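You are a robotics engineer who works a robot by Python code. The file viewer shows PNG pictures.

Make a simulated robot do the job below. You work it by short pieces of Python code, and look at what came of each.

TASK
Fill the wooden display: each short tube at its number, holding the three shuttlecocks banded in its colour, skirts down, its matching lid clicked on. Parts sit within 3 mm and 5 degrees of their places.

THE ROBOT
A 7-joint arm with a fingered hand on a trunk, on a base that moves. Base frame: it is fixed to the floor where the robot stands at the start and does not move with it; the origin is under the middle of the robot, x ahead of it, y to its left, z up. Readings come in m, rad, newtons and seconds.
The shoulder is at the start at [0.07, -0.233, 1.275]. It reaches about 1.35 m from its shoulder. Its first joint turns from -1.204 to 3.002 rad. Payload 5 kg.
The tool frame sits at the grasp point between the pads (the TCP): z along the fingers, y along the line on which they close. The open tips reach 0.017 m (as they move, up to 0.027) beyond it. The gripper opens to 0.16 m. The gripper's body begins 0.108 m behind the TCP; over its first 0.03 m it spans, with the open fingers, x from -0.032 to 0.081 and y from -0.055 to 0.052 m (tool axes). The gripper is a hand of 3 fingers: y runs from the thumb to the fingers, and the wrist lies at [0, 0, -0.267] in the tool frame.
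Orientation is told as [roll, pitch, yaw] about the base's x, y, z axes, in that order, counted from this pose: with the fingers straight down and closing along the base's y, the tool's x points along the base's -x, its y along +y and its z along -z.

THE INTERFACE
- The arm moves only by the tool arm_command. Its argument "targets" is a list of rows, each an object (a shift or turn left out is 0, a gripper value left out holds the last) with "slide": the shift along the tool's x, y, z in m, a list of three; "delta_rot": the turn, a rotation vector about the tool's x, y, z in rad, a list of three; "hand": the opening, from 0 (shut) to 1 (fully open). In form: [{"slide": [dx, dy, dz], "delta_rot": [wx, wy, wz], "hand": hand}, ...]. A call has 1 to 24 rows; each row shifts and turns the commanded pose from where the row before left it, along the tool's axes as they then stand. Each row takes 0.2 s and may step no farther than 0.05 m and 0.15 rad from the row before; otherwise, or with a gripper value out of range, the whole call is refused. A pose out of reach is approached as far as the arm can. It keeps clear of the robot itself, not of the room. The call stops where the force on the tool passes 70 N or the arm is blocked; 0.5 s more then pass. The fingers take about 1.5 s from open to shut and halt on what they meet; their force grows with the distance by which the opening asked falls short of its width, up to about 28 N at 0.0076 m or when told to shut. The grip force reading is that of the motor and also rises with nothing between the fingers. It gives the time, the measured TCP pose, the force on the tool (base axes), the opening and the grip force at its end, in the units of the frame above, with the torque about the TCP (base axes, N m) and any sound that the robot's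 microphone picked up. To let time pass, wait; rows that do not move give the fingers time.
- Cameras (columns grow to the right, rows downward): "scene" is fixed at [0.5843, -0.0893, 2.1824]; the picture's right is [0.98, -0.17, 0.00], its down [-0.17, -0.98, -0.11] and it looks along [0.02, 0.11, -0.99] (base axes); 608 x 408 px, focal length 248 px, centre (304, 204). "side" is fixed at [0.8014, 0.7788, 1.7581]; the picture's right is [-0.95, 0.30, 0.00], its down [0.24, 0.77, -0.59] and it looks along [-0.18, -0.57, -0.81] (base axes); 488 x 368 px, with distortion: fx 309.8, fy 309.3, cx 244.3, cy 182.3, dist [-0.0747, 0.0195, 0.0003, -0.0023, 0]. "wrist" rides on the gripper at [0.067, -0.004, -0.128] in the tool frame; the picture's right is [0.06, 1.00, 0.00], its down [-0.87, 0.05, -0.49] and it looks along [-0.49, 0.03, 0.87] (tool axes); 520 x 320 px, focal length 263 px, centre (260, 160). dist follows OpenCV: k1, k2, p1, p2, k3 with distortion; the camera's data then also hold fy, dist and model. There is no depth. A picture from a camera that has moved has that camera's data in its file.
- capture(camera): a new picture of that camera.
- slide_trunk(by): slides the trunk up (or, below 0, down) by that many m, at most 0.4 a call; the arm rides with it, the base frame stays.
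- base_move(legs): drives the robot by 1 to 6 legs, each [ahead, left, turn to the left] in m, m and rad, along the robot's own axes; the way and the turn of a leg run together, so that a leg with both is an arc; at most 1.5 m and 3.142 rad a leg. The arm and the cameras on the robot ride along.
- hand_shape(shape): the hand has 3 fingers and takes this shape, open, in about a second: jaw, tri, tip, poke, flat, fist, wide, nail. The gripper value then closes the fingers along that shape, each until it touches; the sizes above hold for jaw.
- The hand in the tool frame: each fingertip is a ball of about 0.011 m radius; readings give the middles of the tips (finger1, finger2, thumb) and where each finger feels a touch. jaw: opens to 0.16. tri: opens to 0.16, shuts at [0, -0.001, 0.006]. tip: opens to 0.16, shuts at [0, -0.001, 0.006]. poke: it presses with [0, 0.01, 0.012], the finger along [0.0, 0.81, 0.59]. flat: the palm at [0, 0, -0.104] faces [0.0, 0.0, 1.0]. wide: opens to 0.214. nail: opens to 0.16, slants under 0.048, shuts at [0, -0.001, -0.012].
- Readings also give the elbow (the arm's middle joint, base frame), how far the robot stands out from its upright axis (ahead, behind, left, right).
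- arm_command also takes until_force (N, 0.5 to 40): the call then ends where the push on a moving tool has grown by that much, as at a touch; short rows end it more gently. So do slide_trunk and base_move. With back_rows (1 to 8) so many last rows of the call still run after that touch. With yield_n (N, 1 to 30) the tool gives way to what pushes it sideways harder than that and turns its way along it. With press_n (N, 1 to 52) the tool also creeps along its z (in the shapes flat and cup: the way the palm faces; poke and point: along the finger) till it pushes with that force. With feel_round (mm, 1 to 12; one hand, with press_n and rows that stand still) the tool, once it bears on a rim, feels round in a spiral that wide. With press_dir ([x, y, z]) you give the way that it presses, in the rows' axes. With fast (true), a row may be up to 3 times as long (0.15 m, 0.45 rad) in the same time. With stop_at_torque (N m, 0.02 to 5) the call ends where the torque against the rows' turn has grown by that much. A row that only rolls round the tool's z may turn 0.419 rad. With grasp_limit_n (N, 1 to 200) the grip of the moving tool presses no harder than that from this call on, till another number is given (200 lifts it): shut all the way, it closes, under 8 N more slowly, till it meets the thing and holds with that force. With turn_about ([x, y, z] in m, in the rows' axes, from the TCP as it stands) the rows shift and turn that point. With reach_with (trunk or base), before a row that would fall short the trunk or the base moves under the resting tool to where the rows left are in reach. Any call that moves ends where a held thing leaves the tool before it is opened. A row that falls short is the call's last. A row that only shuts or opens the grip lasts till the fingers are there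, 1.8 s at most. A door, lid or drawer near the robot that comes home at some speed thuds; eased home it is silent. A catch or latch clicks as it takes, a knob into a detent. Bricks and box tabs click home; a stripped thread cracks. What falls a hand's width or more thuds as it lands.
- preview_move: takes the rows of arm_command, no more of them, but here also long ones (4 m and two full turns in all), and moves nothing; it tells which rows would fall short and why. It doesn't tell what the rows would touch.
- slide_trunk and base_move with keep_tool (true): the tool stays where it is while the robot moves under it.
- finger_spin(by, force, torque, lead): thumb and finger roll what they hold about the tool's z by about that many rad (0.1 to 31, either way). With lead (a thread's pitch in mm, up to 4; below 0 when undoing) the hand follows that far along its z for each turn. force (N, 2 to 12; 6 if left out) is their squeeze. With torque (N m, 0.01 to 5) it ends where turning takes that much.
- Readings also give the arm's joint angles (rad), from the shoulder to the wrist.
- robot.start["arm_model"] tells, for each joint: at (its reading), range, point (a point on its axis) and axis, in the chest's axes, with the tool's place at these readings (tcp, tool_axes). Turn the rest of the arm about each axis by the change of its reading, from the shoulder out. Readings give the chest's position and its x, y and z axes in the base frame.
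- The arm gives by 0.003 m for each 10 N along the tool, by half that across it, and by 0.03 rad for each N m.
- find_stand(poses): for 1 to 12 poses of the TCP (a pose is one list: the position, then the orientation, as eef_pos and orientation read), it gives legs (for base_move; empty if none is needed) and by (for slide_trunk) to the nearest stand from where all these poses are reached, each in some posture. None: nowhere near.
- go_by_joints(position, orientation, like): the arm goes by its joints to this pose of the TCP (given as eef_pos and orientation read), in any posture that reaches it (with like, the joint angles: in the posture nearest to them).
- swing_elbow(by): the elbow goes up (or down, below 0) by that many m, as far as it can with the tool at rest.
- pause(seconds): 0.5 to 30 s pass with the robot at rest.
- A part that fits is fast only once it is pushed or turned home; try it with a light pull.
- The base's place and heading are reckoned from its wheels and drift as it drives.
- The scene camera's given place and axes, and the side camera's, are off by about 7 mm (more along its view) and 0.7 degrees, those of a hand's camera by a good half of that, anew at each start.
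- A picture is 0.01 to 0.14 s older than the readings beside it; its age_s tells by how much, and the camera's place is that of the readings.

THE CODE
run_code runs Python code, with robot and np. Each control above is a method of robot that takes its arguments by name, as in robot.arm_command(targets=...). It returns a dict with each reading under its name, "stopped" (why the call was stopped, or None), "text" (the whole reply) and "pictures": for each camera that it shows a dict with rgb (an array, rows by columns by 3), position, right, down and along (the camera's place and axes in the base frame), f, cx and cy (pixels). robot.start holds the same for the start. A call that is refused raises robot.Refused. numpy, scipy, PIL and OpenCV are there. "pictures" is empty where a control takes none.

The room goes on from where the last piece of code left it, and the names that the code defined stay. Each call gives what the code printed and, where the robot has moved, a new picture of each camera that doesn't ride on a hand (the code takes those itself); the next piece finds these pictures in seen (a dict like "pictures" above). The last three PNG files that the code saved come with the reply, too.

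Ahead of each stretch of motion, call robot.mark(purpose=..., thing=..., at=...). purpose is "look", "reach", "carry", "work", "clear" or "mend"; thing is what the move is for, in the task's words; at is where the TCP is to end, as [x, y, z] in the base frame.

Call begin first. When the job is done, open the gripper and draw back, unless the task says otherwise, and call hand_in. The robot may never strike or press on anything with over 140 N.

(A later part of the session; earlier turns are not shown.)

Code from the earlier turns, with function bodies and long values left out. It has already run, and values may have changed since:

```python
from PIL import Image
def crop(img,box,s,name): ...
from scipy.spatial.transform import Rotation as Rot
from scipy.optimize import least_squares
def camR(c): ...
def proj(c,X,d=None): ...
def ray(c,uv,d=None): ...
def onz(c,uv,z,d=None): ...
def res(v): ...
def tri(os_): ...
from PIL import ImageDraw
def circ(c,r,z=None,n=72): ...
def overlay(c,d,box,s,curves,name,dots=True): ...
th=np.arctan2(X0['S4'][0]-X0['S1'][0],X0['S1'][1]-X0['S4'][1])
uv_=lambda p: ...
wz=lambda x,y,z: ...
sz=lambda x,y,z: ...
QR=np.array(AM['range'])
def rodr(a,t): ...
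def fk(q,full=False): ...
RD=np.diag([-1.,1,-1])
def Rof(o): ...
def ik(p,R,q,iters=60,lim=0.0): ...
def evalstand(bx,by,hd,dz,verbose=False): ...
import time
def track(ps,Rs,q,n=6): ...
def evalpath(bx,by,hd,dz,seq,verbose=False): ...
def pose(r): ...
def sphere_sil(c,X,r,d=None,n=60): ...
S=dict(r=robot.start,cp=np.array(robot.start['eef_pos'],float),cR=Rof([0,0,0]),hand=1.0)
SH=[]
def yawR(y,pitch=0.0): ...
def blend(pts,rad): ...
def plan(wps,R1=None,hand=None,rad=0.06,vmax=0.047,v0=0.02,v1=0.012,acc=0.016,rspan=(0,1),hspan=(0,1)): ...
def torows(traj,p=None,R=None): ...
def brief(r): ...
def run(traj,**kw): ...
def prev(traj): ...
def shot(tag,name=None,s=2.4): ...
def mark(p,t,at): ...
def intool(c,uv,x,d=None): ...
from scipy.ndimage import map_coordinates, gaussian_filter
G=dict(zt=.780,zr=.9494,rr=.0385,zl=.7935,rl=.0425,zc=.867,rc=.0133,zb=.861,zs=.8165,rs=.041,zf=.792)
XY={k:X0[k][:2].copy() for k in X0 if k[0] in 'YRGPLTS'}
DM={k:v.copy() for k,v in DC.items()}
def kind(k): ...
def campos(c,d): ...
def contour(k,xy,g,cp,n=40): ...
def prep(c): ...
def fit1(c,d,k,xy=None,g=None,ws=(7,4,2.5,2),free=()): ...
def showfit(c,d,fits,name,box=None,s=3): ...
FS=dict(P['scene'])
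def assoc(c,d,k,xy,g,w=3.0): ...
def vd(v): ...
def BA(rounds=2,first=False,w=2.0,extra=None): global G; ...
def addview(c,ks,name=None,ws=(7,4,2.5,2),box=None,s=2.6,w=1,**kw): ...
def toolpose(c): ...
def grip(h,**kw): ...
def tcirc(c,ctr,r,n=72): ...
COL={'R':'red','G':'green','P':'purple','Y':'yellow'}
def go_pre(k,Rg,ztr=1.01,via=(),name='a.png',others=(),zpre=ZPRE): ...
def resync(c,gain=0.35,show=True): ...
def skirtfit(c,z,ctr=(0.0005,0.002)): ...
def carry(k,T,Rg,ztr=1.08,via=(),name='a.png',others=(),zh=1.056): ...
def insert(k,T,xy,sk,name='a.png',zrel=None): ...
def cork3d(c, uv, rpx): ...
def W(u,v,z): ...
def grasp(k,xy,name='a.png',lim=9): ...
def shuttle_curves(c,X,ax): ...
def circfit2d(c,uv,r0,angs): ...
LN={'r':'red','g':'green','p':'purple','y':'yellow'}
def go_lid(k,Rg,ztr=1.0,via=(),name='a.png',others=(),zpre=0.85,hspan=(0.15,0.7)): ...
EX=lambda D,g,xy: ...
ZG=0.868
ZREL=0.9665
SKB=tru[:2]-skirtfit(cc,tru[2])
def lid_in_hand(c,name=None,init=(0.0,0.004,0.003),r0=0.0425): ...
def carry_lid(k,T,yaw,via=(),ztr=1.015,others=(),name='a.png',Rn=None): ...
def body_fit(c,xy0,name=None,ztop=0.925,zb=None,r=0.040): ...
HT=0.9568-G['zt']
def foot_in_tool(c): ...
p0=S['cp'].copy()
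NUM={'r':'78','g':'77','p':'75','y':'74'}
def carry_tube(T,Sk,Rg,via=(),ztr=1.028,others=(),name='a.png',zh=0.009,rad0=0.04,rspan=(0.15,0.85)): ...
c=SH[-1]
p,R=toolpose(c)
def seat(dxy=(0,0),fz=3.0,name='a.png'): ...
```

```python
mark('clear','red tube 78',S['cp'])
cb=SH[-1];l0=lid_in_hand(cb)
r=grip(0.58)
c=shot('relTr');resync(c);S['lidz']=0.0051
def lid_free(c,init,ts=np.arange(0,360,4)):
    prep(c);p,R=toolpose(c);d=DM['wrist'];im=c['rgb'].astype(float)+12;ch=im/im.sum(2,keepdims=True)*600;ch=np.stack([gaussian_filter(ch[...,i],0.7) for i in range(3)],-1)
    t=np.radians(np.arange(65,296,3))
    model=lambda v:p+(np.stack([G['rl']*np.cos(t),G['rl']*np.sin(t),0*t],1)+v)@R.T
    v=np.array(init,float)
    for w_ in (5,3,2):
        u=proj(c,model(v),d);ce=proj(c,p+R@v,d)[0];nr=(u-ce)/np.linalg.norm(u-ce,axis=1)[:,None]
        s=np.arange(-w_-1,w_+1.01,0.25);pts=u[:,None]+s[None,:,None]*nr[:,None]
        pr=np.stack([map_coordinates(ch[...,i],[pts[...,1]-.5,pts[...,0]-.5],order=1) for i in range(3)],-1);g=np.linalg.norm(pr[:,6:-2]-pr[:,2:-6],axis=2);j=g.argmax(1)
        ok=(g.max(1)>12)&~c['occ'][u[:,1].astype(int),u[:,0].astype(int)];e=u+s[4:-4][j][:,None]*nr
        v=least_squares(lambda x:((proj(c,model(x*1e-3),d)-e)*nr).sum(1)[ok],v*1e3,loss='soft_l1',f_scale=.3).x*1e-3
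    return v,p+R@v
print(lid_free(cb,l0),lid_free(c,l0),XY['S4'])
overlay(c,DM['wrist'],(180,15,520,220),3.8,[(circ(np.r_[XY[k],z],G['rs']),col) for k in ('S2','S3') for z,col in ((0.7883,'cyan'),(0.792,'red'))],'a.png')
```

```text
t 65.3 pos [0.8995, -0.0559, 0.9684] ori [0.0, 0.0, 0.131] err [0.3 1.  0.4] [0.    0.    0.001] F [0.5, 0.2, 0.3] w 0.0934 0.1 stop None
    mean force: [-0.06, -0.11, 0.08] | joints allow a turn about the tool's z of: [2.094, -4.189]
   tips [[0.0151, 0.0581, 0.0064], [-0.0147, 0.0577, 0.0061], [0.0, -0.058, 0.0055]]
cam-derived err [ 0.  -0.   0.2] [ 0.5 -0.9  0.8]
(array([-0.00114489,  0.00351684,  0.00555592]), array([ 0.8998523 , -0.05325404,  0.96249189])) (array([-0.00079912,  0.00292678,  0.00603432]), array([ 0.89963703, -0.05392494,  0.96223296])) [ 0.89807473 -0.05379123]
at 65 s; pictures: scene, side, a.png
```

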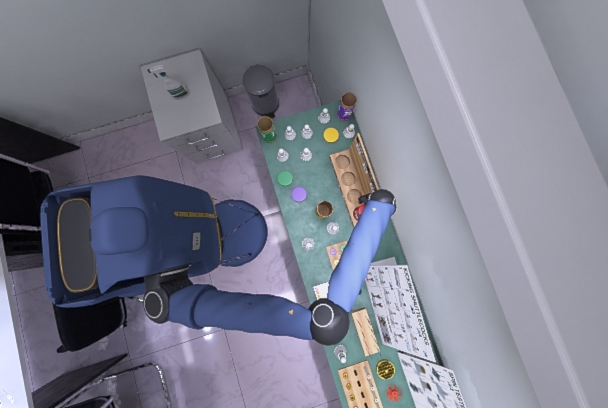

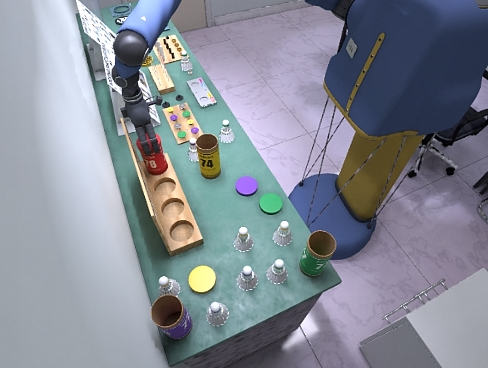

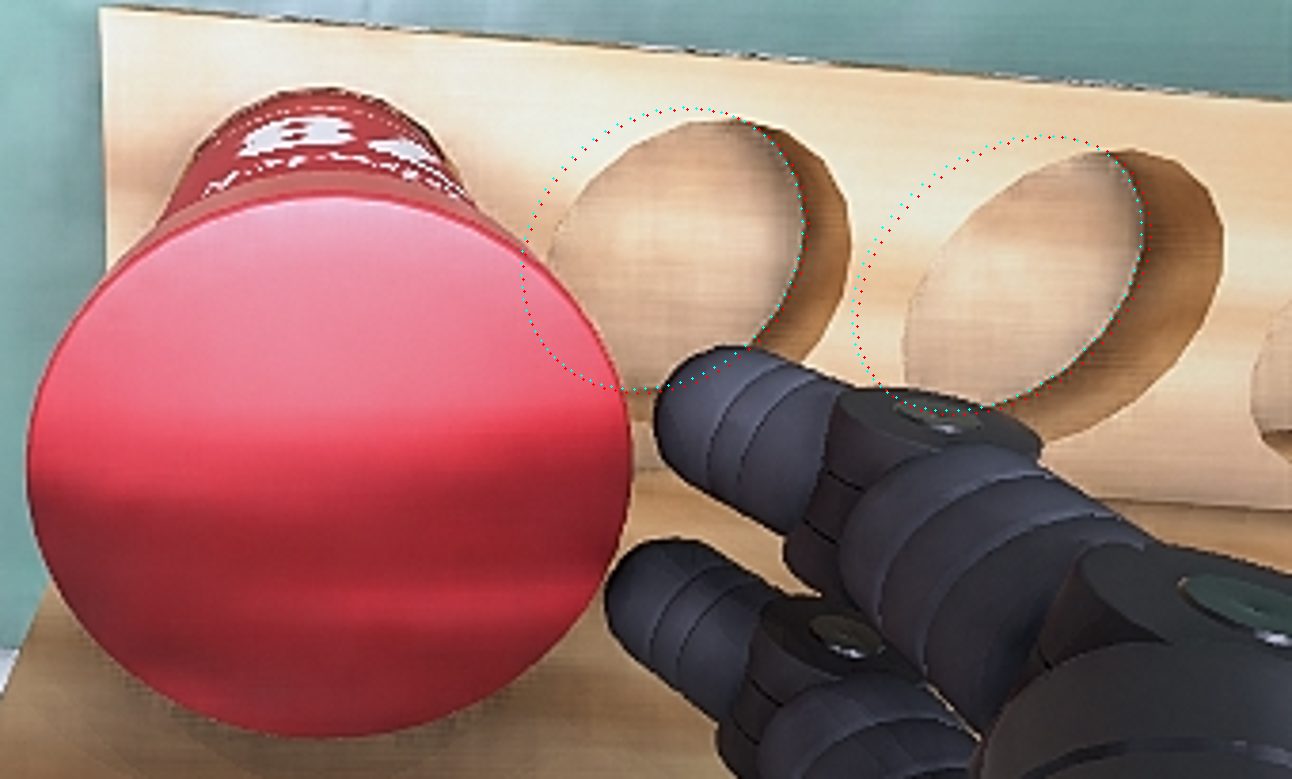

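```python
qn=np.array(S['r']['joint angles'])
def evalpath(bx,by,hd,dz,seq,verbose=False,q=None):
    Rc=rodr([0,0,1],hd);c=np.array([bx,by,1.2747+dz]);q=qn.copy() if q is None else q;p,R=fk(q);out=[]
    for k,z,y in seq:
        p1=Rc.T@(np.array([*XY[k],z])-c);R1=Rc.T@Rof([0,0,th+y]);rv=Rot.from_matrix(R1@R.T).as_rotvec()
        n=max(1,int(np.linalg.norm(p1-p)/0.2)+1);mm=9
        for t in np.linspace(0,1,n+1)[1:]:
            q,e,m=ik(p+(p1-p)*t,Rot.from_rotvec(rv*t).as_matrix()@R,q,20);mm=min(mm,m if e<.003 else -e)
        p,R=p1,R1;out.append(mm)
        if verbose: print(k,z,q.round(2),round(e,4),round(mm,2),(Rc@fk(q,True)[2][3]+c).round(2))
    return np.array(out)
seqG=[('G2',1.0,0),('G2',.87,0),('G2',1.07,0),('Tg',1.07,0),('Tg',.96,0),('G3',1.0,0),('G3',.87,0),('G3',1.07,0),('Tg',1.07,0),('Lg',.8,0),('S3',1.03,.4),('S3',.96,.4)]
seqP=[('P3',.87,0),('P3',1.07,0),('Tp',1.07,0),('Tp',.96,0),('Lp',.8,0),('Tp',1.13,0),('S2',.96,.4),('Y3',.87,0),('Y3',1.08,0),('Ty',1.07,0),('Ly',.8,0),('S1',.96,.4)]
res_=[];t0=time.time()
for bx,by in [(0.0,0.1),(0.0,0.2),(0.05,0.15),(0.05,0.25),(0.1,0.1),(0.1,0.2),(0.0,0.28)]:
    for hd in (0.13,0.35):
        for dz in (0.0,0.12):
            a=evalpath(bx,by,hd,dz,seqG+seqP);res_.append((bx,by,hd,dz,a[:12].min(),a[12:].min(),(seqG+seqP)[a.argmin()][:2]))
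print(time.time()-t0)
for x in res_: print(np.round(x[:6],2),x[6])
```

```text
14.318416833877563
[ 0.    0.1   0.13  0.   -0.19 -0.13] ('Tg', 1.07)
[ 0.    0.1   0.13  0.12 -0.09 -0.15] ('Tp', 0.96)
[ 0.    0.1   0.35  0.   -0.28 -0.46] ('Tp', 0.96)
[ 0.    0.1   0.35  0.12 -0.32 -0.5 ] ('Tp', 0.96)
[ 0.    0.2   0.13  0.   -0.19 -0.02] ('Tg', 1.07)
[ 0.    0.2   0.13  0.12 -0.09  0.04] ('Tg', 1.07)
[ 0.    0.2   0.35  0.   -0.23 -0.35] ('Tp', 0.96)
[ 0.    0.2   0.35  0.12 -0.22 -0.39] ('Tp', 0.96)
[ 0.05  0.15  0.13  0.   -0.27 -0.02] ('Tg', 1.07)
[ 0.05  0.15  0.13  0.12 -0.09  0.01] ('G3', 1.07)
[ 0.05  0.15  0.35  0.   -0.24 -0.38] ('Tp', 0.96)
[ 0.05  0.15  0.35  0.12 -0.28 -0.42] ('Tp', 0.96)
[ 0.05  0.25  0.13  0.   -0.31  0.05] ('Tg', 1.07)
[ 0.05  0.25  0.13  0.12 -0.09  0.1 ] ('Tg', 1.07)
[ 0.05  0.25  0.35  0.   -0.18 -0.26] ('Tp', 0.96)
[ 0.05  0.25  0.35  0.12 -0.19 -0.31] ('Tp', 0.96)
[ 0.1   0.1   0.13  0.   -0.41 -0.56] ('Tp', 0.96)
[ 0.1   0.1   0.13  0.12 -0.46 -0.6 ] ('Tp', 0.96)
[ 0.1   0.1   0.35  0.   -0.31 -0.41] ('Tp', 0.96)
[ 0.1   0.1   0.35  0.12 -0.35 -0.45] ('Tp', 0.96)
[ 0.1   0.2   0.13  0.   -0.31 -0.46] ('Tp', 0.96)
[ 0.1   0.2   0.13  0.12 -0.36 -0.5 ] ('Tp', 0.96)
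[ 0.1   0.2   0.35  0.   -0.48 -0.29] ('G3', 1.07)
[ 0.1   0.2   0.35  0.12 -0.26 -0.34] ('Tp', 0.96)
[ 0.    0.28  0.13  0.   -0.24  0.06] ('Tg', 1.07)
[ 0.    0.28  0.13  0.12 -0.1   0.1 ] ('Tg', 1.07)
[ 0.    0.28  0.35  0.   -0.17 -0.26] ('Tp', 0.96)
[ 0.    0.28  0.35  0.12 -0.1  -0.05] ('Tg', 1.07)
at 65 s; pictures: none, as the robot has not moved
```

```python
G['zf']=0.791
def ik2(p,R,q,iters=12,kn=0.25):
    q=q.copy();mid=QR.mean(1);hw=(QR[:,1]-QR[:,0])/2
    for it in range(iters):
        P_,R_,pts,axs=fk(q,True)
        e=np.concatenate([p-P_,0.3*Rot.from_matrix(R@R_.T).as_rotvec()])
        J=np.vstack([np.cross(axs,P_-pts).T,0.3*axs.T])
        m=np.minimum(q-QR[:,0],QR[:,1]-q);sg=np.sign(mid-q)
        g=sg*np.exp(-m/0.2);g[6]*=0.2
        free=np.ones(7)
        for rep in range(3):
            Jf=J*free;Ji=Jf.T@np.linalg.inv(Jf@Jf.T+1e-5*np.eye(6))
            dq=Ji@e+(np.diag(free)-Ji@Jf)@g*kn*(it<iters-4)
            bad=((q+dq<QR[:,0])|(q+dq>QR[:,1]))&(m<1e-6)&(free>0)
            if not bad.any():break
            free[bad]=0
        dq*=min(1,0.25/max(1e-9,np.abs(dq).max()));q=np.clip(q+dq,QR[:,0],QR[:,1])
    return q,np.linalg.norm(e),np.min(np.minimum(q-QR[:,0],QR[:,1]-q))
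def evalpath(bx,by,hd,dz,seq,verbose=False,q=None):
    Rc=rodr([0,0,1],hd);c=np.array([bx,by,1.2747+dz]);q=qn.copy() if q is None else q;p,R=fk(q);out=[]
    for k,z,y in seq:
        p1=Rc.T@(np.array([*(XY[k] if isinstance(k,str) else k),z])-c);R1=Rc.T@Rof([0,0,th+y]);rv=Rot.from_matrix(R1@R.T).as_rotvec()
        n=max(1,int(np.linalg.norm(p1-p)/0.1)+1);mm=9
        for t in np.linspace(0,1,n+1)[1:]:
            q,e,m=ik2(p+(p1-p)*t,Rot.from_rotvec(rv*t).as_matrix()@R,q,10);mm=min(mm,m if e<.003 else -e)
        p,R=p1,R1;out.append(mm)
        if verbose: print(k,z,q.round(2),round(e,4),round(mm,2),(Rc@fk(q,True)[2][3]+c).round(2))
    return np.array(out)
MID=(0.72,-0.15)
seqG=[('G1',1.0,0),('G1',.87,0),('Tg',1.07,0),('Tg',.96,0),('G2',1.0,0),('G2',.87,0),('G2',1.03,0),('Tg',1.07,0),(MID,1.0,0),('G3',1.0,0),('G3',.87,0),('G3',1.0,0),(MID,1.07,0),('Tg',1.07,0),('Lg',.8,0),('Tg',1.08,0),('S3',1.03,.4),('S3',.96,.4)]
res_=[];t0=time.time()
for bx,by in [(0.0,0.15),(0.0,0.22),(0.04,0.18),(0.04,0.25),(0.0,0.3),(0.08,0.2)]:
    for hd in (0.0,0.13,0.26):
        for dz in (0.0,0.1,0.2):
            a=evalpath(bx,by,hd,dz,seqG+seqP);n=len(seqG);res_.append((bx,by,hd,dz,a[:n].min(),a[n:].min(),(seqG+seqP)[a.argmin()][:2]))
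print(time.time()-t0)
for x in res_: print(np.round(x[:6],2),x[6])
```

```text
29.580318689346313
[ 0.    0.15  0.    0.    0.   -0.17] ('Tp', 0.96)
[ 0.    0.15  0.    0.1   0.07 -0.07] ('Tp', 0.96)
[ 0.    0.15  0.    0.2   0.1  -0.08] ('Tp', 0.96)
[ 0.    0.15  0.13  0.   -0.05 -0.02] ((0.72, -0.15), 1.07)
[ 0.    0.15  0.13  0.1   0.   -0.02] ('Tp', 0.96)
[ 0.    0.15  0.13  0.2   0.11 -0.02] ('Tp', 0.96)
[ 0.    0.15  0.26  0.   -0.18 -0.27] ('Tp', 0.96)
[ 0.    0.15  0.26  0.1  -0.2  -0.3 ] ('Tp', 0.96)
[0.   0.15 0.26 0.2  0.01 0.08] ((0.72, -0.15), 1.07)
[ 0.    0.22  0.    0.    0.   -0.03] ('Tp', 1.13)
[ 0.    0.22  0.    0.1   0.07 -0.08] ('Tp', 1.13)
[ 0.    0.22  0.    0.2   0.18 -0.04] ('Tp', 0.96)
[ 0.    0.22  0.13  0.   -0.05  0.04] ((0.72, -0.15), 1.07)
[0.   0.22 0.13 0.1  0.   0.09] ('G3', 1.0)
[0.   0.22 0.13 0.2  0.11 0.05] ('Tp', 0.96)
[ 0.    0.22  0.26  0.   -0.14 -0.22] ('Tp', 0.96)
[ 0.    0.22  0.26  0.1  -0.15 -0.25] ('Tp', 0.96)
[0.   0.22 0.26 0.2  0.01 0.15] ((0.72, -0.15), 1.07)
[ 0.04  0.18  0.    0.   -0.01 -0.07] ('Tp', 1.07)
[ 0.04  0.18  0.    0.1   0.03 -0.1 ] ('Tp', 0.96)
[ 0.04  0.18  0.    0.2   0.12 -0.17] ('Tp', 0.96)
[ 0.04  0.18  0.13  0.   -0.09  0.03] ((0.72, -0.15), 1.07)
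[ 0.04  0.18  0.13  0.1  -0.03  0.08] ((0.72, -0.15), 1.07)
[0.04 0.18 0.13 0.2  0.07 0.04] ('Tp', 0.96)
[ 0.04  0.18  0.26  0.   -0.18  0.05] ((0.72, -0.15), 1.07)
[ 0.04  0.18  0.26  0.1  -0.19 -0.27] ('Tp', 0.96)
[0.04 0.18 0.26 0.2  0.01 0.16] ((0.72, -0.15), 1.07)
[ 0.04  0.25  0.    0.   -0.01  0.01] ((0.72, -0.15), 1.07)
[0.04 0.25 0.   0.1  0.03 0.04] ((0.72, -0.15), 1.07)
[0.04 0.25 0.   0.2  0.15 0.02] ('Tp', 0.96)
[ 0.04  0.25  0.13  0.   -0.08  0.09] ((0.72, -0.15), 1.07)
[ 0.04  0.25  0.13  0.1  -0.03  0.14] ((0.72, -0.15), 1.07)
[0.04 0.25 0.13 0.2  0.07 0.19] ((0.72, -0.15), 1.07)
[ 0.04  0.25  0.26  0.   -0.16 -0.19] ('Tp', 0.96)
[ 0.04  0.25  0.26  0.1  -0.14 -0.22] ('Tp', 0.96)
[0.04 0.25 0.26 0.2  0.   0.1 ] ((0.72, -0.15), 1.07)
[ 0.    0.3   0.    0.   -0.04  0.03] ('G3', 1.0)
[0.   0.3  0.   0.1  0.   0.08] ('G3', 1.0)
[0.   0.3  0.   0.2  0.   0.04] ('G3', 0.87)
[ 0.    0.3   0.13  0.   -0.05  0.07] ((0.72, -0.15), 1.07)
[0.   0.3  0.13 0.1  0.   0.12] ('G2', 1.03)
[0.   0.3  0.13 0.2  0.1  0.18] ((0.72, -0.15), 1.07)
[ 0.    0.3   0.26  0.   -0.09 -0.17] ('Tp', 0.96)
[ 0.    0.3   0.26  0.1  -0.07  0.02] ((0.72, -0.15), 1.07)
[0.   0.3  0.26 0.2  0.01 0.09] ((0.72, -0.15), 1.07)
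[ 0.08  0.2   0.    0.   -0.04 -0.01] ((0.72, -0.15), 1.07)
[0.08 0.2  0.   0.1  0.   0.  ] ((0.72, -0.15), 1.07)
[ 0.08  0.2   0.    0.2   0.09 -0.  ] ('Tp', 0.96)
[ 0.08  0.2   0.13  0.   -0.21 -0.29] ('Tp', 0.96)
[ 0.08  0.2   0.13  0.1  -0.23 -0.32] ('Tp', 0.96)
[0.08 0.2  0.13 0.2  0.02 0.17] ('Tg', 1.07)
[ 0.08  0.2   0.26  0.   -0.19 -0.22] ('Tp', 0.96)
[ 0.08  0.2   0.26  0.1  -0.18 -0.25] ('Tp', 0.96)
[ 0.08  0.2   0.26  0.2  -0.01  0.12] ('Tg', 1.07)
at 65 s; pictures: none, as the robot has not moved
```

```python
for st_ in [(0.04,0.25,0.13,0.2),(0.04,0.25,0.13,0.25),(0.04,0.28,0.1,0.2),(0.05,0.25,0.08,0.22),(0.02,0.26,0.13,0.22)]:
    print(st_,evalpath(*st_,seqG+seqP).round(2))
evalpath(0.04,0.26,0.11,0.21,seqG+seqP,True)
sz=lambda x,y,z:onz(FS,(x,y),z,DM['scene'])
print('cabinet top corners',[sz(*p_,z).round(2) for z in (0.55,0.7) for p_ in [(158,142),(215,127)]],'foot',sz(190,163,0).round(2),sz(240,150,0).round(2))
```

```text
(0.04, 0.25, 0.13, 0.2) [0.37 0.41 0.36 0.32 0.14 0.32 0.11 0.08 0.23 0.16 0.34 0.19 0.07 0.21
 0.34 0.34 0.36 0.39 0.4  0.19 0.25 0.23 0.39 0.26 0.36 0.37 0.3  0.29
 0.34 0.4 ]
(0.04, 0.25, 0.13, 0.25) [0.37 0.42 0.36 0.33 0.2  0.4  0.19 0.13 0.27 0.27 0.44 0.29 0.15 0.23
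 0.35 0.34 0.37 0.41 0.44 0.22 0.25 0.21 0.39 0.26 0.36 0.38 0.3  0.32
 0.36 0.41]
(0.04, 0.28, 0.1, 0.2) [0.37 0.43 0.37 0.34 0.15 0.32 0.11 0.09 0.22 0.18 0.35 0.21 0.09 0.2
 0.32 0.32 0.35 0.39 0.4  0.19 0.25 0.25 0.4  0.27 0.37 0.37 0.31 0.29
 0.34 0.4 ]
(0.05, 0.25, 0.08, 0.22) [0.37 0.36 0.31 0.27 0.17 0.35 0.16 0.1  0.25 0.22 0.38 0.23 0.13 0.23
 0.34 0.31 0.37 0.4  0.42 0.22 0.19 0.16 0.36 0.2  0.35 0.35 0.3  0.32
 0.36 0.4 ]
(0.02, 0.26, 0.13, 0.22) [0.37 0.43 0.37 0.36 0.2  0.35 0.15 0.14 0.28 0.22 0.38 0.24 0.12 0.22
 0.35 0.35 0.37 0.4  0.42 0.21 0.24 0.21 0.39 0.25 0.35 0.37 0.29 0.3
 0.35 0.4 ]
G1 1.0 [ 1.76  0.03 -2.08  1.89 -1.04  0.03  1.8 ] 0.0 0.37 [0.68 0.11 1.57]
G1 0.87 [ 1.55  0.01 -2.14  1.75 -1.02 -0.11  1.7 ] 0.0 0.41 [0.69 0.12 1.46]
Tg 1.07 [ 1.85 -0.04 -1.96  2.11 -1.08  0.05  2.08] 0.0 0.36 [0.66 0.15 1.63]
Tg 0.96 [ 1.69 -0.08 -2.09  2.02 -1.04 -0.1   2.02] 0.0 0.32 [0.67 0.17 1.54]
G2 1.0 [ 1.8   1.35 -2.16  2.19 -1.24 -0.17  0.78] 0.0 0.16 [ 0.34 -0.49  1.5 ]
G2 0.87 [ 1.48  1.27 -2.11  2.05 -1.02 -0.29  0.68] 0.0 0.33 [ 0.38 -0.47  1.45]
G2 1.03 [ 1.74  1.37 -2.02  2.22 -1.33 -0.13  0.8 ] 0.0 0.13 [ 0.33 -0.49  1.49]
Tg 1.07 [ 1.87 -0.05 -1.99  2.11 -1.05  0.05  2.09] 0.0 0.1 [0.66 0.16 1.64]
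(0.72, -0.15) 1.0 [ 1.81  1.14 -2.18  1.93 -1.17 -0.04  0.73] 0.0 0.24 [ 0.45 -0.43  1.53]
G3 1.0 [ 1.61  1.36 -2.08  0.78 -1.24  0.33 -0.56] 0.0 0.19 [ 0.34 -0.49  1.47]
G3 0.87 [ 1.27  1.25 -2.05  0.65 -0.98  0.51 -0.44] 0.0 0.36 [ 0.38 -0.46  1.41]
G3 1.0 [ 1.59  1.37 -2.05  0.77 -1.25  0.32 -0.56] 0.0 0.22 [ 0.34 -0.49  1.47]
(0.72, -0.15) 1.07 [ 1.89  1.17 -2.12  1.97 -1.29  0.02  0.75] 0.0 0.1 [ 0.43 -0.44  1.55]
Tg 1.07 [ 1.88 -0.05 -1.99  2.11 -1.05  0.05  2.09] 0.0 0.22 [0.66 0.16 1.64]
Lg 0.8 [ 1.41  0.45 -2.22  2.07 -0.98 -0.45  1.51] 0.0 0.34 [ 0.66 -0.12  1.38]
Tg 1.08 [ 1.86 -0.04 -1.95  2.11 -1.09  0.06  2.09] 0.0 0.35 [0.66 0.15 1.64]
S3 1.03 [ 1.81  0.66 -2.2   1.6  -1.09  0.18  0.51] 0.0 0.36 [ 0.62 -0.23  1.58]
S3 0.96 [ 1.7   0.65 -2.17  1.55 -1.05  0.11  0.48] 0.0 0.4 [ 0.63 -0.23  1.52]
P3 0.87 [ 1.53  1.01 -2.1   1.78 -1.03 -0.13  0.72] 0.0 0.41 [ 0.5  -0.38  1.45]
P3 1.07 [ 1.88  1.08 -2.12  1.95 -1.27  0.04  0.82] 0.0 0.2 [ 0.47 -0.41  1.56]
Tp 1.07 [ 1.74 -0.16 -2.17  0.95 -1.14  0.49  1.14] 0.0 0.24 [0.66 0.21 1.56]
Tp 0.96 [ 1.58 -0.18 -2.18  0.84 -1.11  0.41  1.09] 0.0 0.22 [0.66 0.23 1.47]
Lp 0.8 [ 1.39  0.69 -2.15  2.02 -0.98 -0.41  1.22] 0.0 0.39 [ 0.61 -0.25  1.38]
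Tp 1.13 [ 1.82 -0.15 -2.16  0.98 -1.16  0.55  1.15] 0.0 0.25 [0.65 0.21 1.6 ]
S2 0.96 [ 1.71  0.51 -2.19  1.57 -1.02  0.12  0.64] 0.0 0.36 [ 0.66 -0.15  1.53]
Y3 0.87 [ 1.47  0.   -2.08  0.93 -1.09  0.21  0.98] 0.0 0.37 [0.68 0.13 1.41]
Y3 1.08 [ 1.76  0.06 -2.1   1.16 -1.16  0.38  1.11] 0.0 0.3 [0.68 0.1  1.58]
Ty 1.07 [ 1.94  0.92 -2.21  2.1  -1.17  0.03  1.09] 0.0 0.3 [ 0.52 -0.35  1.6 ]
Ly 0.8 [ 1.41  0.07 -2.08  1.19 -1.03  0.03  1.15] 0.0 0.35 [0.68 0.09 1.38]
S1 0.96 [ 1.67  0.38 -2.12  1.54 -1.07  0.11  0.74] 0.0 0.4 [ 0.68 -0.08  1.52]
cabinet top corners [array([-0.29,  0.68,  0.55]), array([0.1 , 0.71, 0.55]), array([-0.21,  0.6 ,  0.7 ]), array([0.15, 0.64, 0.7 ])] foot [-0.33  0.69  0.  ] [0.13 0.73 0.  ]
at 65 s; pictures: none, as the robot has not moved
```

```python
GC=np.array([0.0003,0.0025,0]);ZPRE=0.92
F=go_pre('G2',yawR(0.13),ztr=1.005,others=['P3'],zpre=0.92)
```

```text
t 68.7 pos [0.5891, -0.1646, 0.9214] ori [0.0, 0.0, 0.131] err [-0.5  4.7  1.4] [0.    0.    0.001] F [0.6, -0.1, -0.4] w 0.0529 0.0 stop None
    joints allow a turn about the tool's z of: [1.571, -4.363]
cam-derived err [-0.4  4.2 -0.3] [ 1.5 -2.5  0.9]
preG2 {'G2': ((-1.4, 0.4), 15, 0.22), 'P3': ((-1.5, 4.4), 33, 0.16)}
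at 69 s; pictures: scene, side, a.png
```

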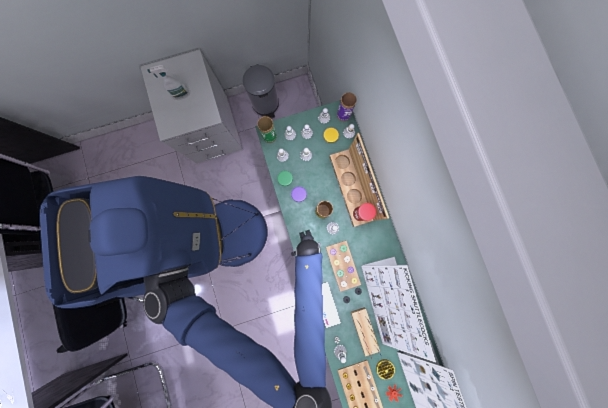

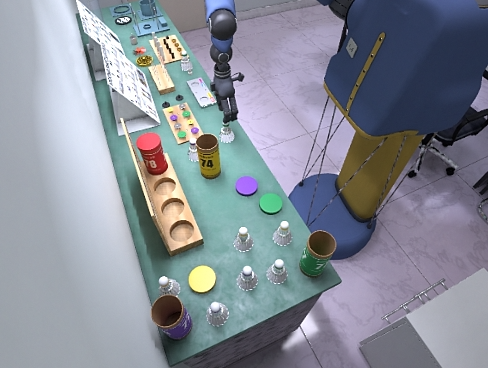

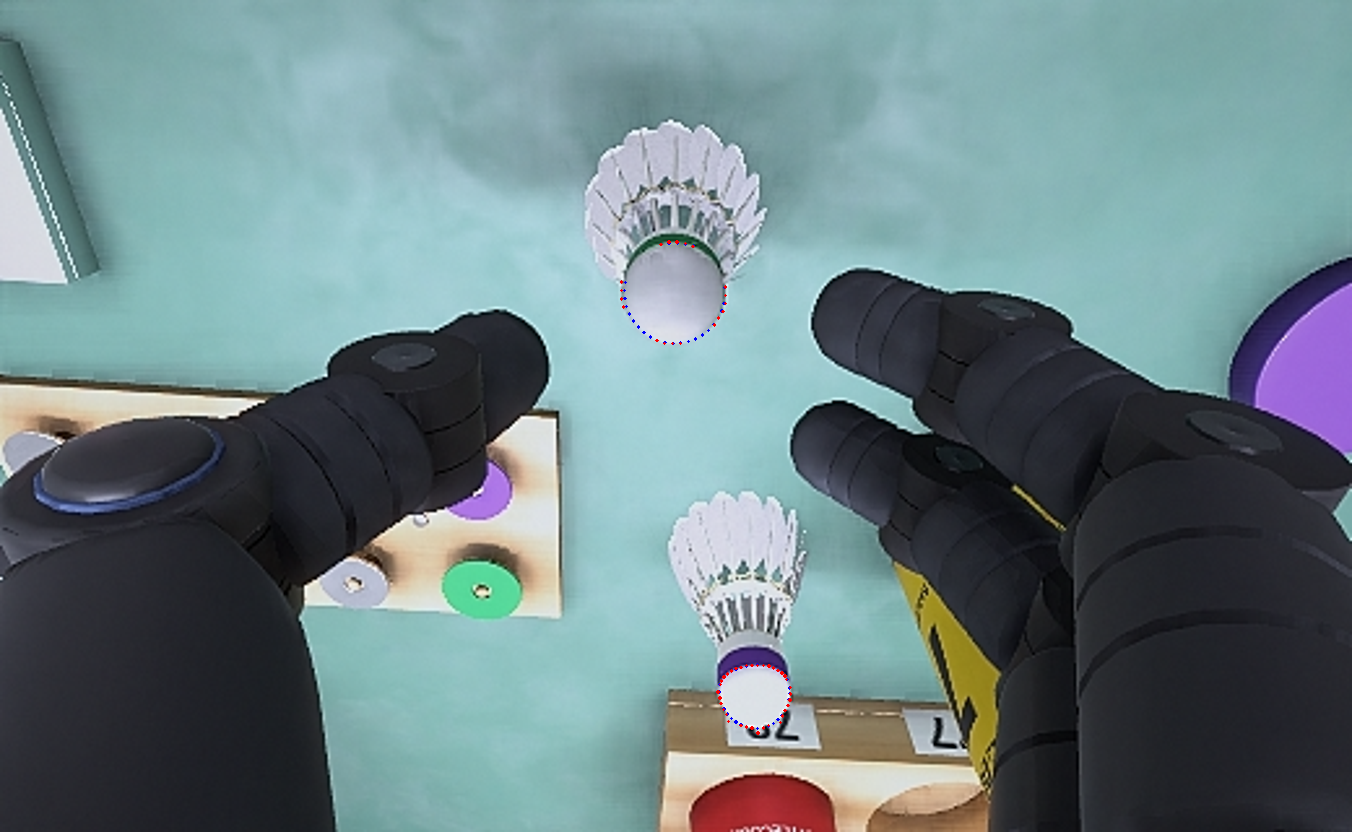

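```python
XY['P3']=F['P3']['xy'].copy()
def inhand(c,k):
    p,R=toolpose(c);Fk=fit1(c,DM['wrist'],k,xy=(p+R@GC)[:2],ws=(5,3,2))
    ck=R.T@(np.r_[Fk['xy'],G['zc']]-p);z=p[2]-G['zt'];sk=np.r_[skirtfit(c,z,ck[:2])+SKB,z]
    return ck,sk,Fk
def grasp(k,xy,name='a.png',lim=9):
    XY[k]=xy.copy();Rg=S['cR'];tgt=np.r_[xy,ZG]-Rg@GC
    tr=plan([np.r_[tgt[:2],0.897],tgt],rad=0.01,v0=0.016,v1=0.003,acc=0.011)
    tr.append((tr[-1][0],Rg,0.0))
    r=run(tr,grasp_limit_n=lim);c=shot('grip'+k);resync(c);p,R=toolpose(c)
    S['cork'],S['skirt'],Fk=inhand(c,k)
    print('before',(R.T@(np.r_[xy,G['zc']]-p)*1e3).round(1),'cork',(S['cork']*1e3).round(1),Fk['n'],'skirt',(S['skirt']*1e3).round(1))
    overlay(c,DM['wrist'],(160,30,380,200),4,[(tcirc(c,S['skirt'],0.0335),'red'),(sphere_sil(c,p+R@S['cork'],G['rc'],DM['wrist']),'blue')],name)
    return r['stopped'] is None and 0.016<r['grip_width']<0.023
ok=grasp('G2',F['G2']['xy'])
```

```text
t 71.6 pos [0.5873, -0.1681, 0.8691] ori [0.0, 0.0, 0.131] err [-0.9  0.8  1.1] [0.    0.    0.001] F [-0.3, -0.3, -0.7] w 0.018 5.6 stop None
    touch: [[0.0088, 0.0132, 0.0064], [-0.0104, 0.0147, 0.0061], [0.0001, -0.0098, 0.0049]] | joints allow a turn about the tool's z of: [1.571, -4.363]
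cam-derived err [-1.1 -0.7 -0.1] [ 0.6 -2.8 -0.4]
before [-0.9  3.   3.1] cork [-0.1  4.1  3.1] 21 skirt [ 0.9  2.6 87.2]
at 72 s; pictures: scene, side, a.png
```

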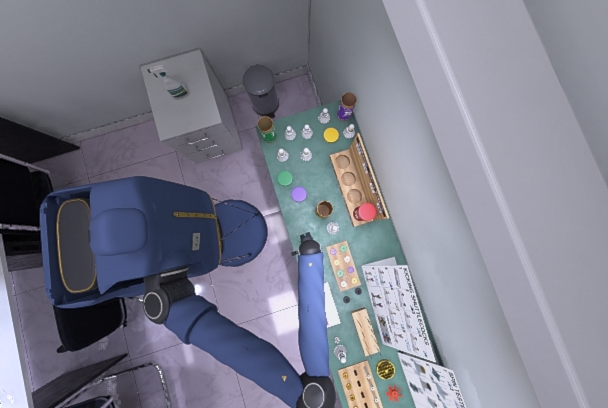

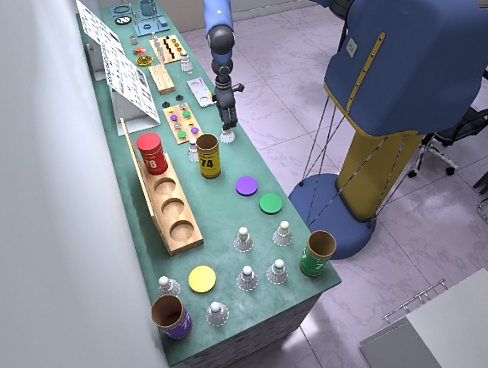

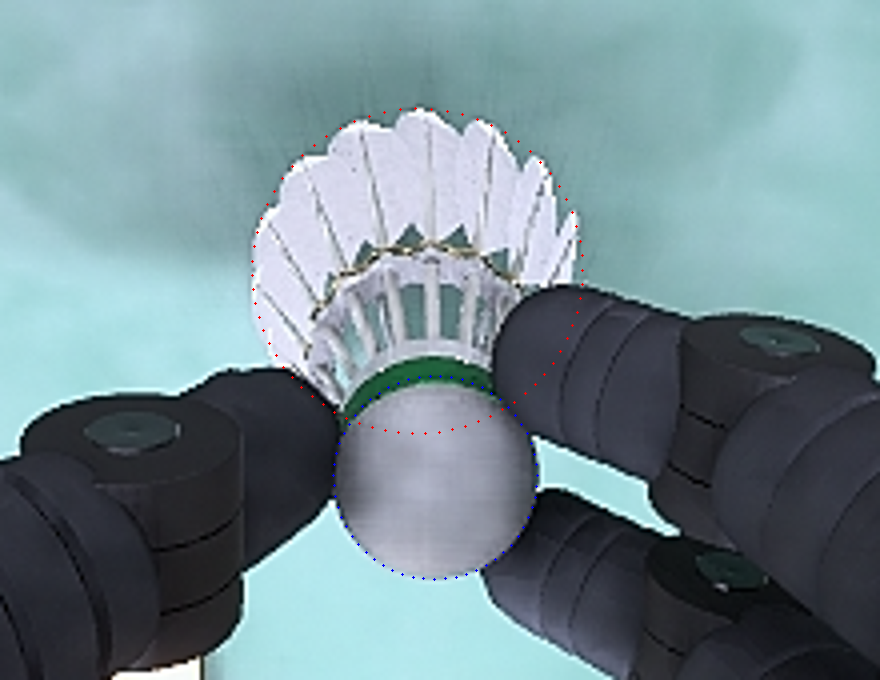

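```python
mark('carry','green-banded shuttlecock',[*XY['Tg'],ZREL])
r=robot.slide_trunk(by=0.23);S['r']=r;brief(r)
if not r['stopped'] and r['grip_width']>0.016:
    r=robot.base_move(legs=[[0.057,0.255,0.12]]);S['r']=r;print(r['text'])
c=shot('afterbase','a.png');p,R=toolpose(c);print(p,Rot.from_matrix(R@RD).as_euler('xyz'))
```

```text
t 75.2 pos [0.5879, -0.1682, 1.098] ori [0.0, 0.0, 0.131] err [1.0e-01 1.0e+00 2.3e+02] [0.    0.    0.001] F [0.3, 0.5, -0.8] w 0.0188 7.0 stop None
    touch: [[0.0094, 0.0141, 0.006], [-0.0105, 0.0155, 0.0059], [0.0004, -0.0086, 0.0049]]
time: 77.7
eef_pos: [0.6425, 0.1658, 1.0986]
orientation: [0.001, 0.0, 0.253]
force: [-0.6, -0.6, -0.1]
ft_torque: [0.0, -0.01, 0.04]
grip_width: 0.0169
grasp_force: 7.4
shape: jaw
fingertips: [[0.0152, 0.0203, 0.0062], [-0.0148, 0.0223, 0.0056], [-0.0001, -0.0187, 0.006]]
touch: [[0.0089, 0.014, 0.0062], [-0.0095, 0.0139, 0.0066], [0.0001, -0.0096, 0.005]]
joint angles: [1.962, 0.62, -2.196, 2.231, -1.075, 0.019, 1.388]
elbow: [0.6194, -0.206, 1.6635]
trunk travel left (down, up): [-0.893, 0.047]
robot x, y, heading: [0.0418, 0.2595, 0.122]
stands out: [0.64, 0.28, 0.28, 0.636]
chest position: [0.0455, 0.2578, 1.5031]
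chest axes: [[0.9926, 0.1212, -0.0044], [-0.1212, 0.9926, 0.0031], [0.0048, -0.0025, 1.0]]
[0.6431078  0.16446309 1.09780656] [ 0.00306711 -0.00139644  0.24979384]
at 78 s; pictures: scene, side, a.png
```

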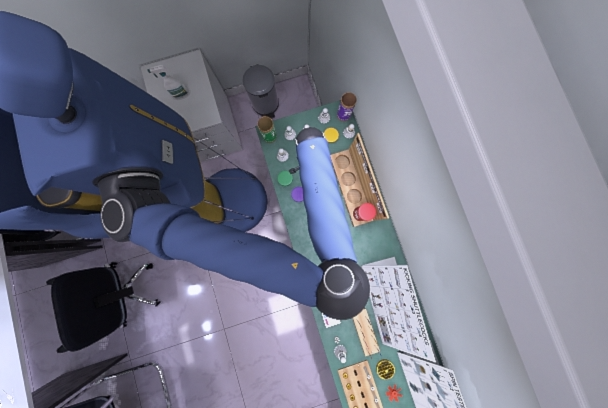

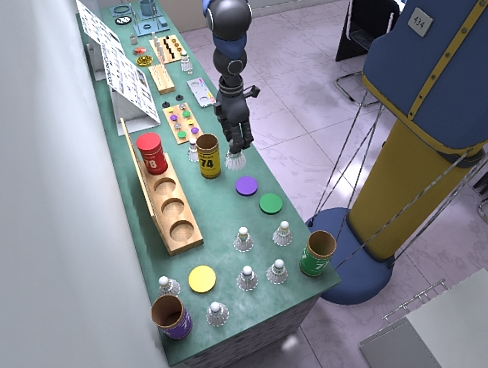

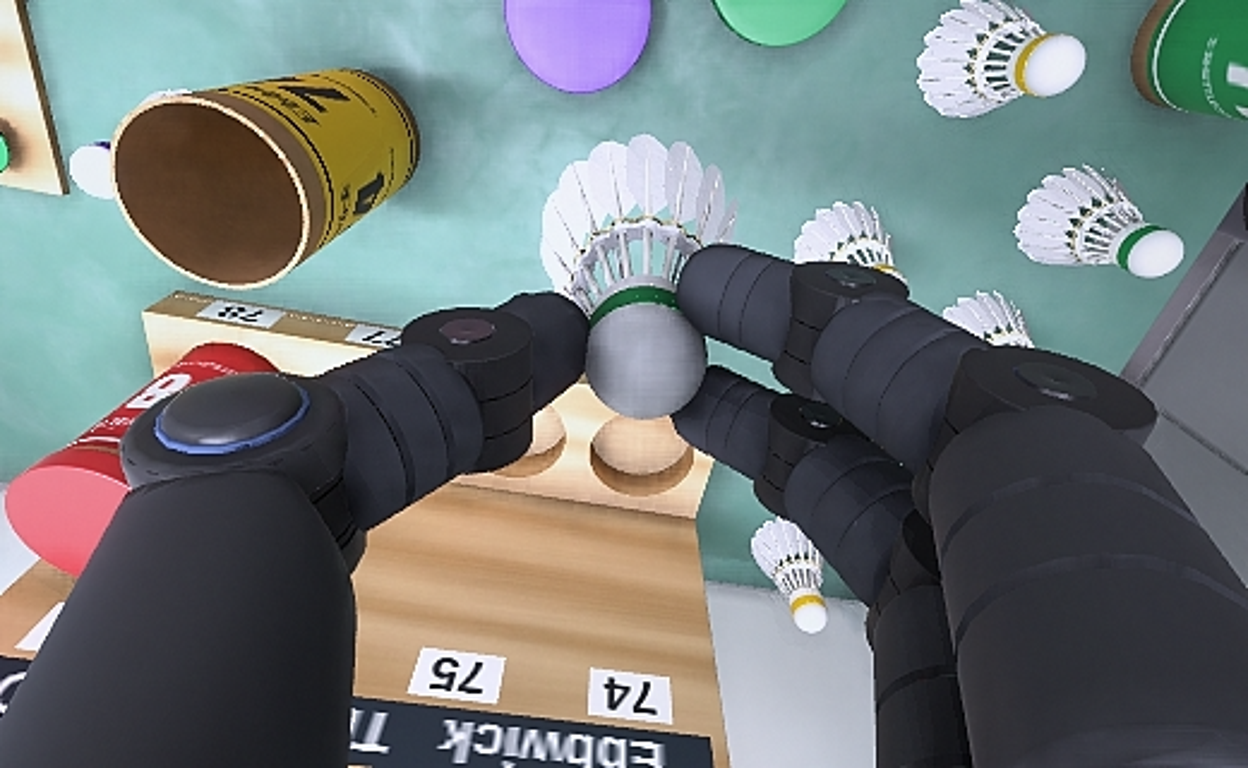

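```python
c=SH[-1];ks=['Ty','Y1','G1','Lp','Lg','S1','Y3']
F={k:fit1(c,DM['wrist'],k,ws=(10,6,3,2)) for k in ks}
print({k:(tuple(((v['xy']-XY[k])*1e3).round(1).tolist()),v['n']) for k,v in F.items() if v});showfit(c,DM['wrist'],F,'a.png',None,2.6)
def rigid(F,ks):
    A=np.array([XY[k] for k in ks]);B=np.array([F[k]['xy'] for k in ks]);ce=A.mean(0)
    tf=lambda v,A:(A-ce)@np.array([[np.cos(v[2]),np.sin(v[2])],[-np.sin(v[2]),np.cos(v[2])]])+ce+v[:2]
    s=least_squares(lambda v:((tf(v,A)-B)*1e3).ravel(),[0,0,0],loss='soft_l1',x_scale=1e-3);print(s.x*1e3,s.fun.round(1))
    return s.x,(lambda A:tf(s.x,A))
v_,tf=rigid(F,[k for k in ks if F[k]])
```

```text
{'Ty': ((-1.4, 0.1), 40), 'Y1': ((-1.1, -0.9), 35), 'G1': ((-1.1, -1.4), 36), 'Lp': ((-1.1, 0.3), 21), 'Lg': ((-1.3, 0.8), 7), 'S1': ((-2.7, -0.8), 28), 'Y3': ((-2.1, -2.1), 37)}
[-1.47925549 -0.54553582 -1.19540752] [-0.4 -0.7 -0.2  0.5 -0.1  1.  -0.6 -0.7 -0.2 -1.2  1.2 -0.   0.9  1.2]
at 78 s; pictures: a.png
```

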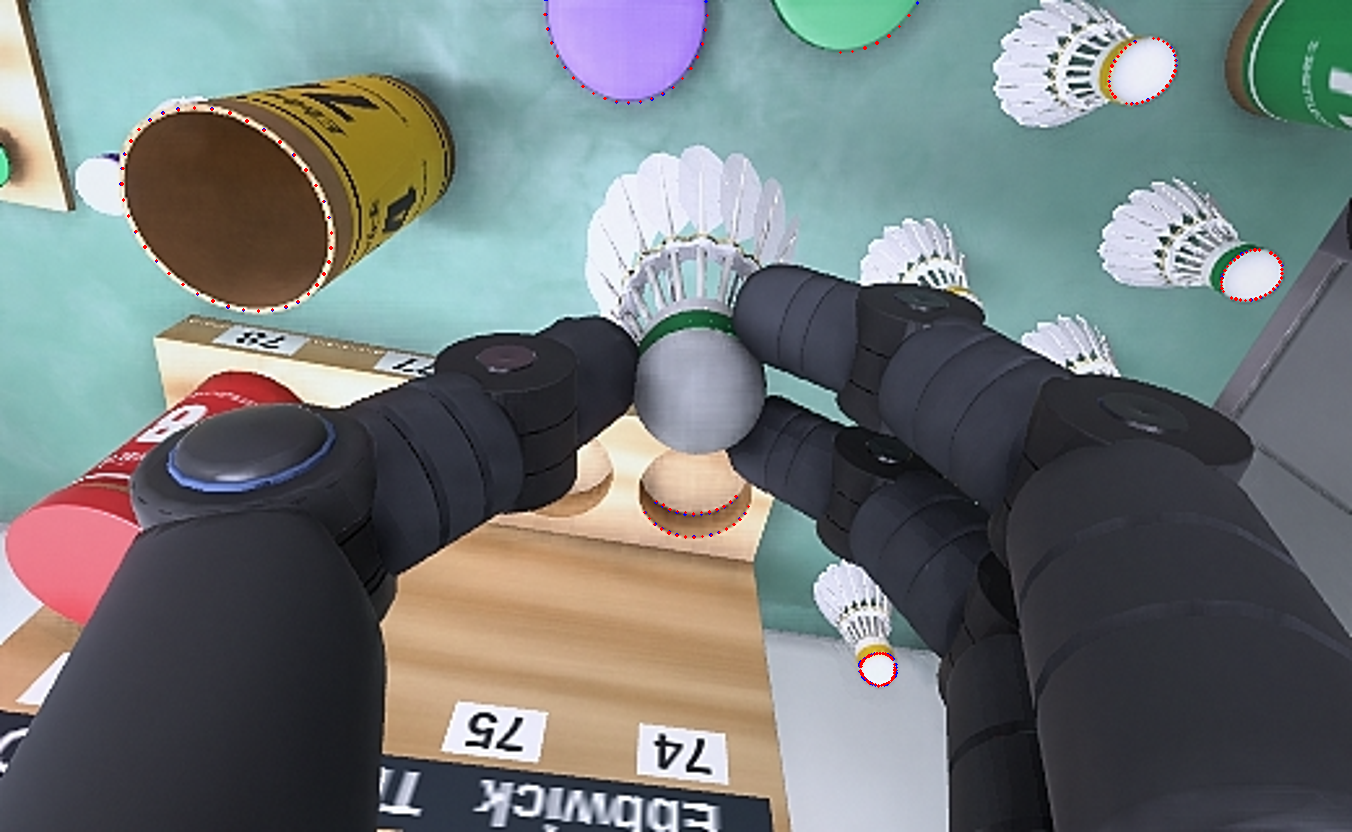

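```python
XY_old={k:v.copy() for k,v in XY.items()}
for k in XY: XY[k]=XY[k]+np.array([-0.0013,-0.0004])
p,R=toolpose(c);S['cp']=p.copy();S['cR']=yawR(0.251)
print(skirtfit(c,S['skirt'][2],S['skirt'][:2])+SKB)
S['skirt'][:2]=skirtfit(c,S['skirt'][2],S['skirt'][:2])+SKB
def plumb(Rg):
    a=Rg@(S['skirt']-S['cork']);a/=np.linalg.norm(a);ax=np.cross(a,[0,0,-1.]);return Rot.from_rotvec(ax).as_matrix()@Rg
def carry(k,T,Rg,ztr=1.075,via=(),name='a.png',others=(),zh=1.054,rad0=0.06,rspan=(0.2,0.92)):
    Rg=plumb(Rg)
    hov=np.r_[XY[T]-(Rg@S['skirt'])[:2],zh]
    mark('carry',COL[k[0]]+'-banded shuttlecock',[*hov[:2],ZREL])
    w=([np.r_[S['cp'][:2],ztr]] if S['cp'][2]<ztr-0.01 else [])+[np.array(v,float) for v in via]+[np.r_[hov[:2],ztr],hov]
    tr=plan(w,Rg,rad=([rad0] if S['cp'][2]<ztr-0.01 else [])+[0.15]*len(via)+[0.05],rspan=rspan,v1=0.008)
    t=robot.preview_move(targets=torows(tr[:24]))['text']
    if 'every row is in reach' not in t: print(t);return None
    r=run(tr);c=shot('hov'+T);resync(c)
    F={k_:fit1(c,DM['wrist'],k_,ws=(7,4,2.5,2)) for k_ in [T]+list(others)}
    print({k_:(tuple(((v['xy']-XY[k_])*1e3).round(1).tolist()),v['n']) for k_,v in F.items() if v})
    p,R=toolpose(c)
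    im=Image.fromarray(c['rgb']);showfit(c,DM['wrist'],F,'x.png',None,2.6);im=Image.open('x.png');dr=ImageDraw.Draw(im)
    for u in proj(c,tcirc(c,S['skirt'],0.0335),DM['wrist'])*2.6: dr.ellipse([u[0]-1,u[1]-1,u[0]+1,u[1]+1],fill='lime')
    im.save(name)
    print('skirt-rim',(((p+R@S['skirt'])[:2]-F[T]['xy'])*1e3).round(1),'elbow',r['elbow'],r['joint angles']);return F
F=carry('G2','Tg',yawR(0.13),others=['G1','Y1','P1'])
```

```text
[0.00170791 0.00432093]
t 80.7 pos [0.4749, 0.481, 1.0556] ori [0.006, -0.02, 0.134] err [-2.7  3.5  1.6] [0.009 0.003 0.004] F [0.1, -1.0, -0.9] w 0.017 9.5 stop None
    touch: [[0.0078, 0.0141, 0.0064], [-0.0105, 0.0143, 0.0059], [-0.0001, -0.0091, 0.0051]] | joints allow a turn about the tool's z of: [0.873, -5.236]
cam-derived err [-0.7  2.3  0.3] [10.1 -0.2  6.7]
{'Tg': ((-0.4, 1.8), 20), 'Y1': ((-0.6, 3.2), 27), 'P1': ((-1.3, 3.7), 31)}
skirt-rim [-0.3  1.3] elbow [0.6728, 0.164, 1.6169] [1.799, -0.047, -1.99, 2.126, -1.098, -0.044, 2.107]
at 81 s; pictures: scene, side, x.png, a.png
```

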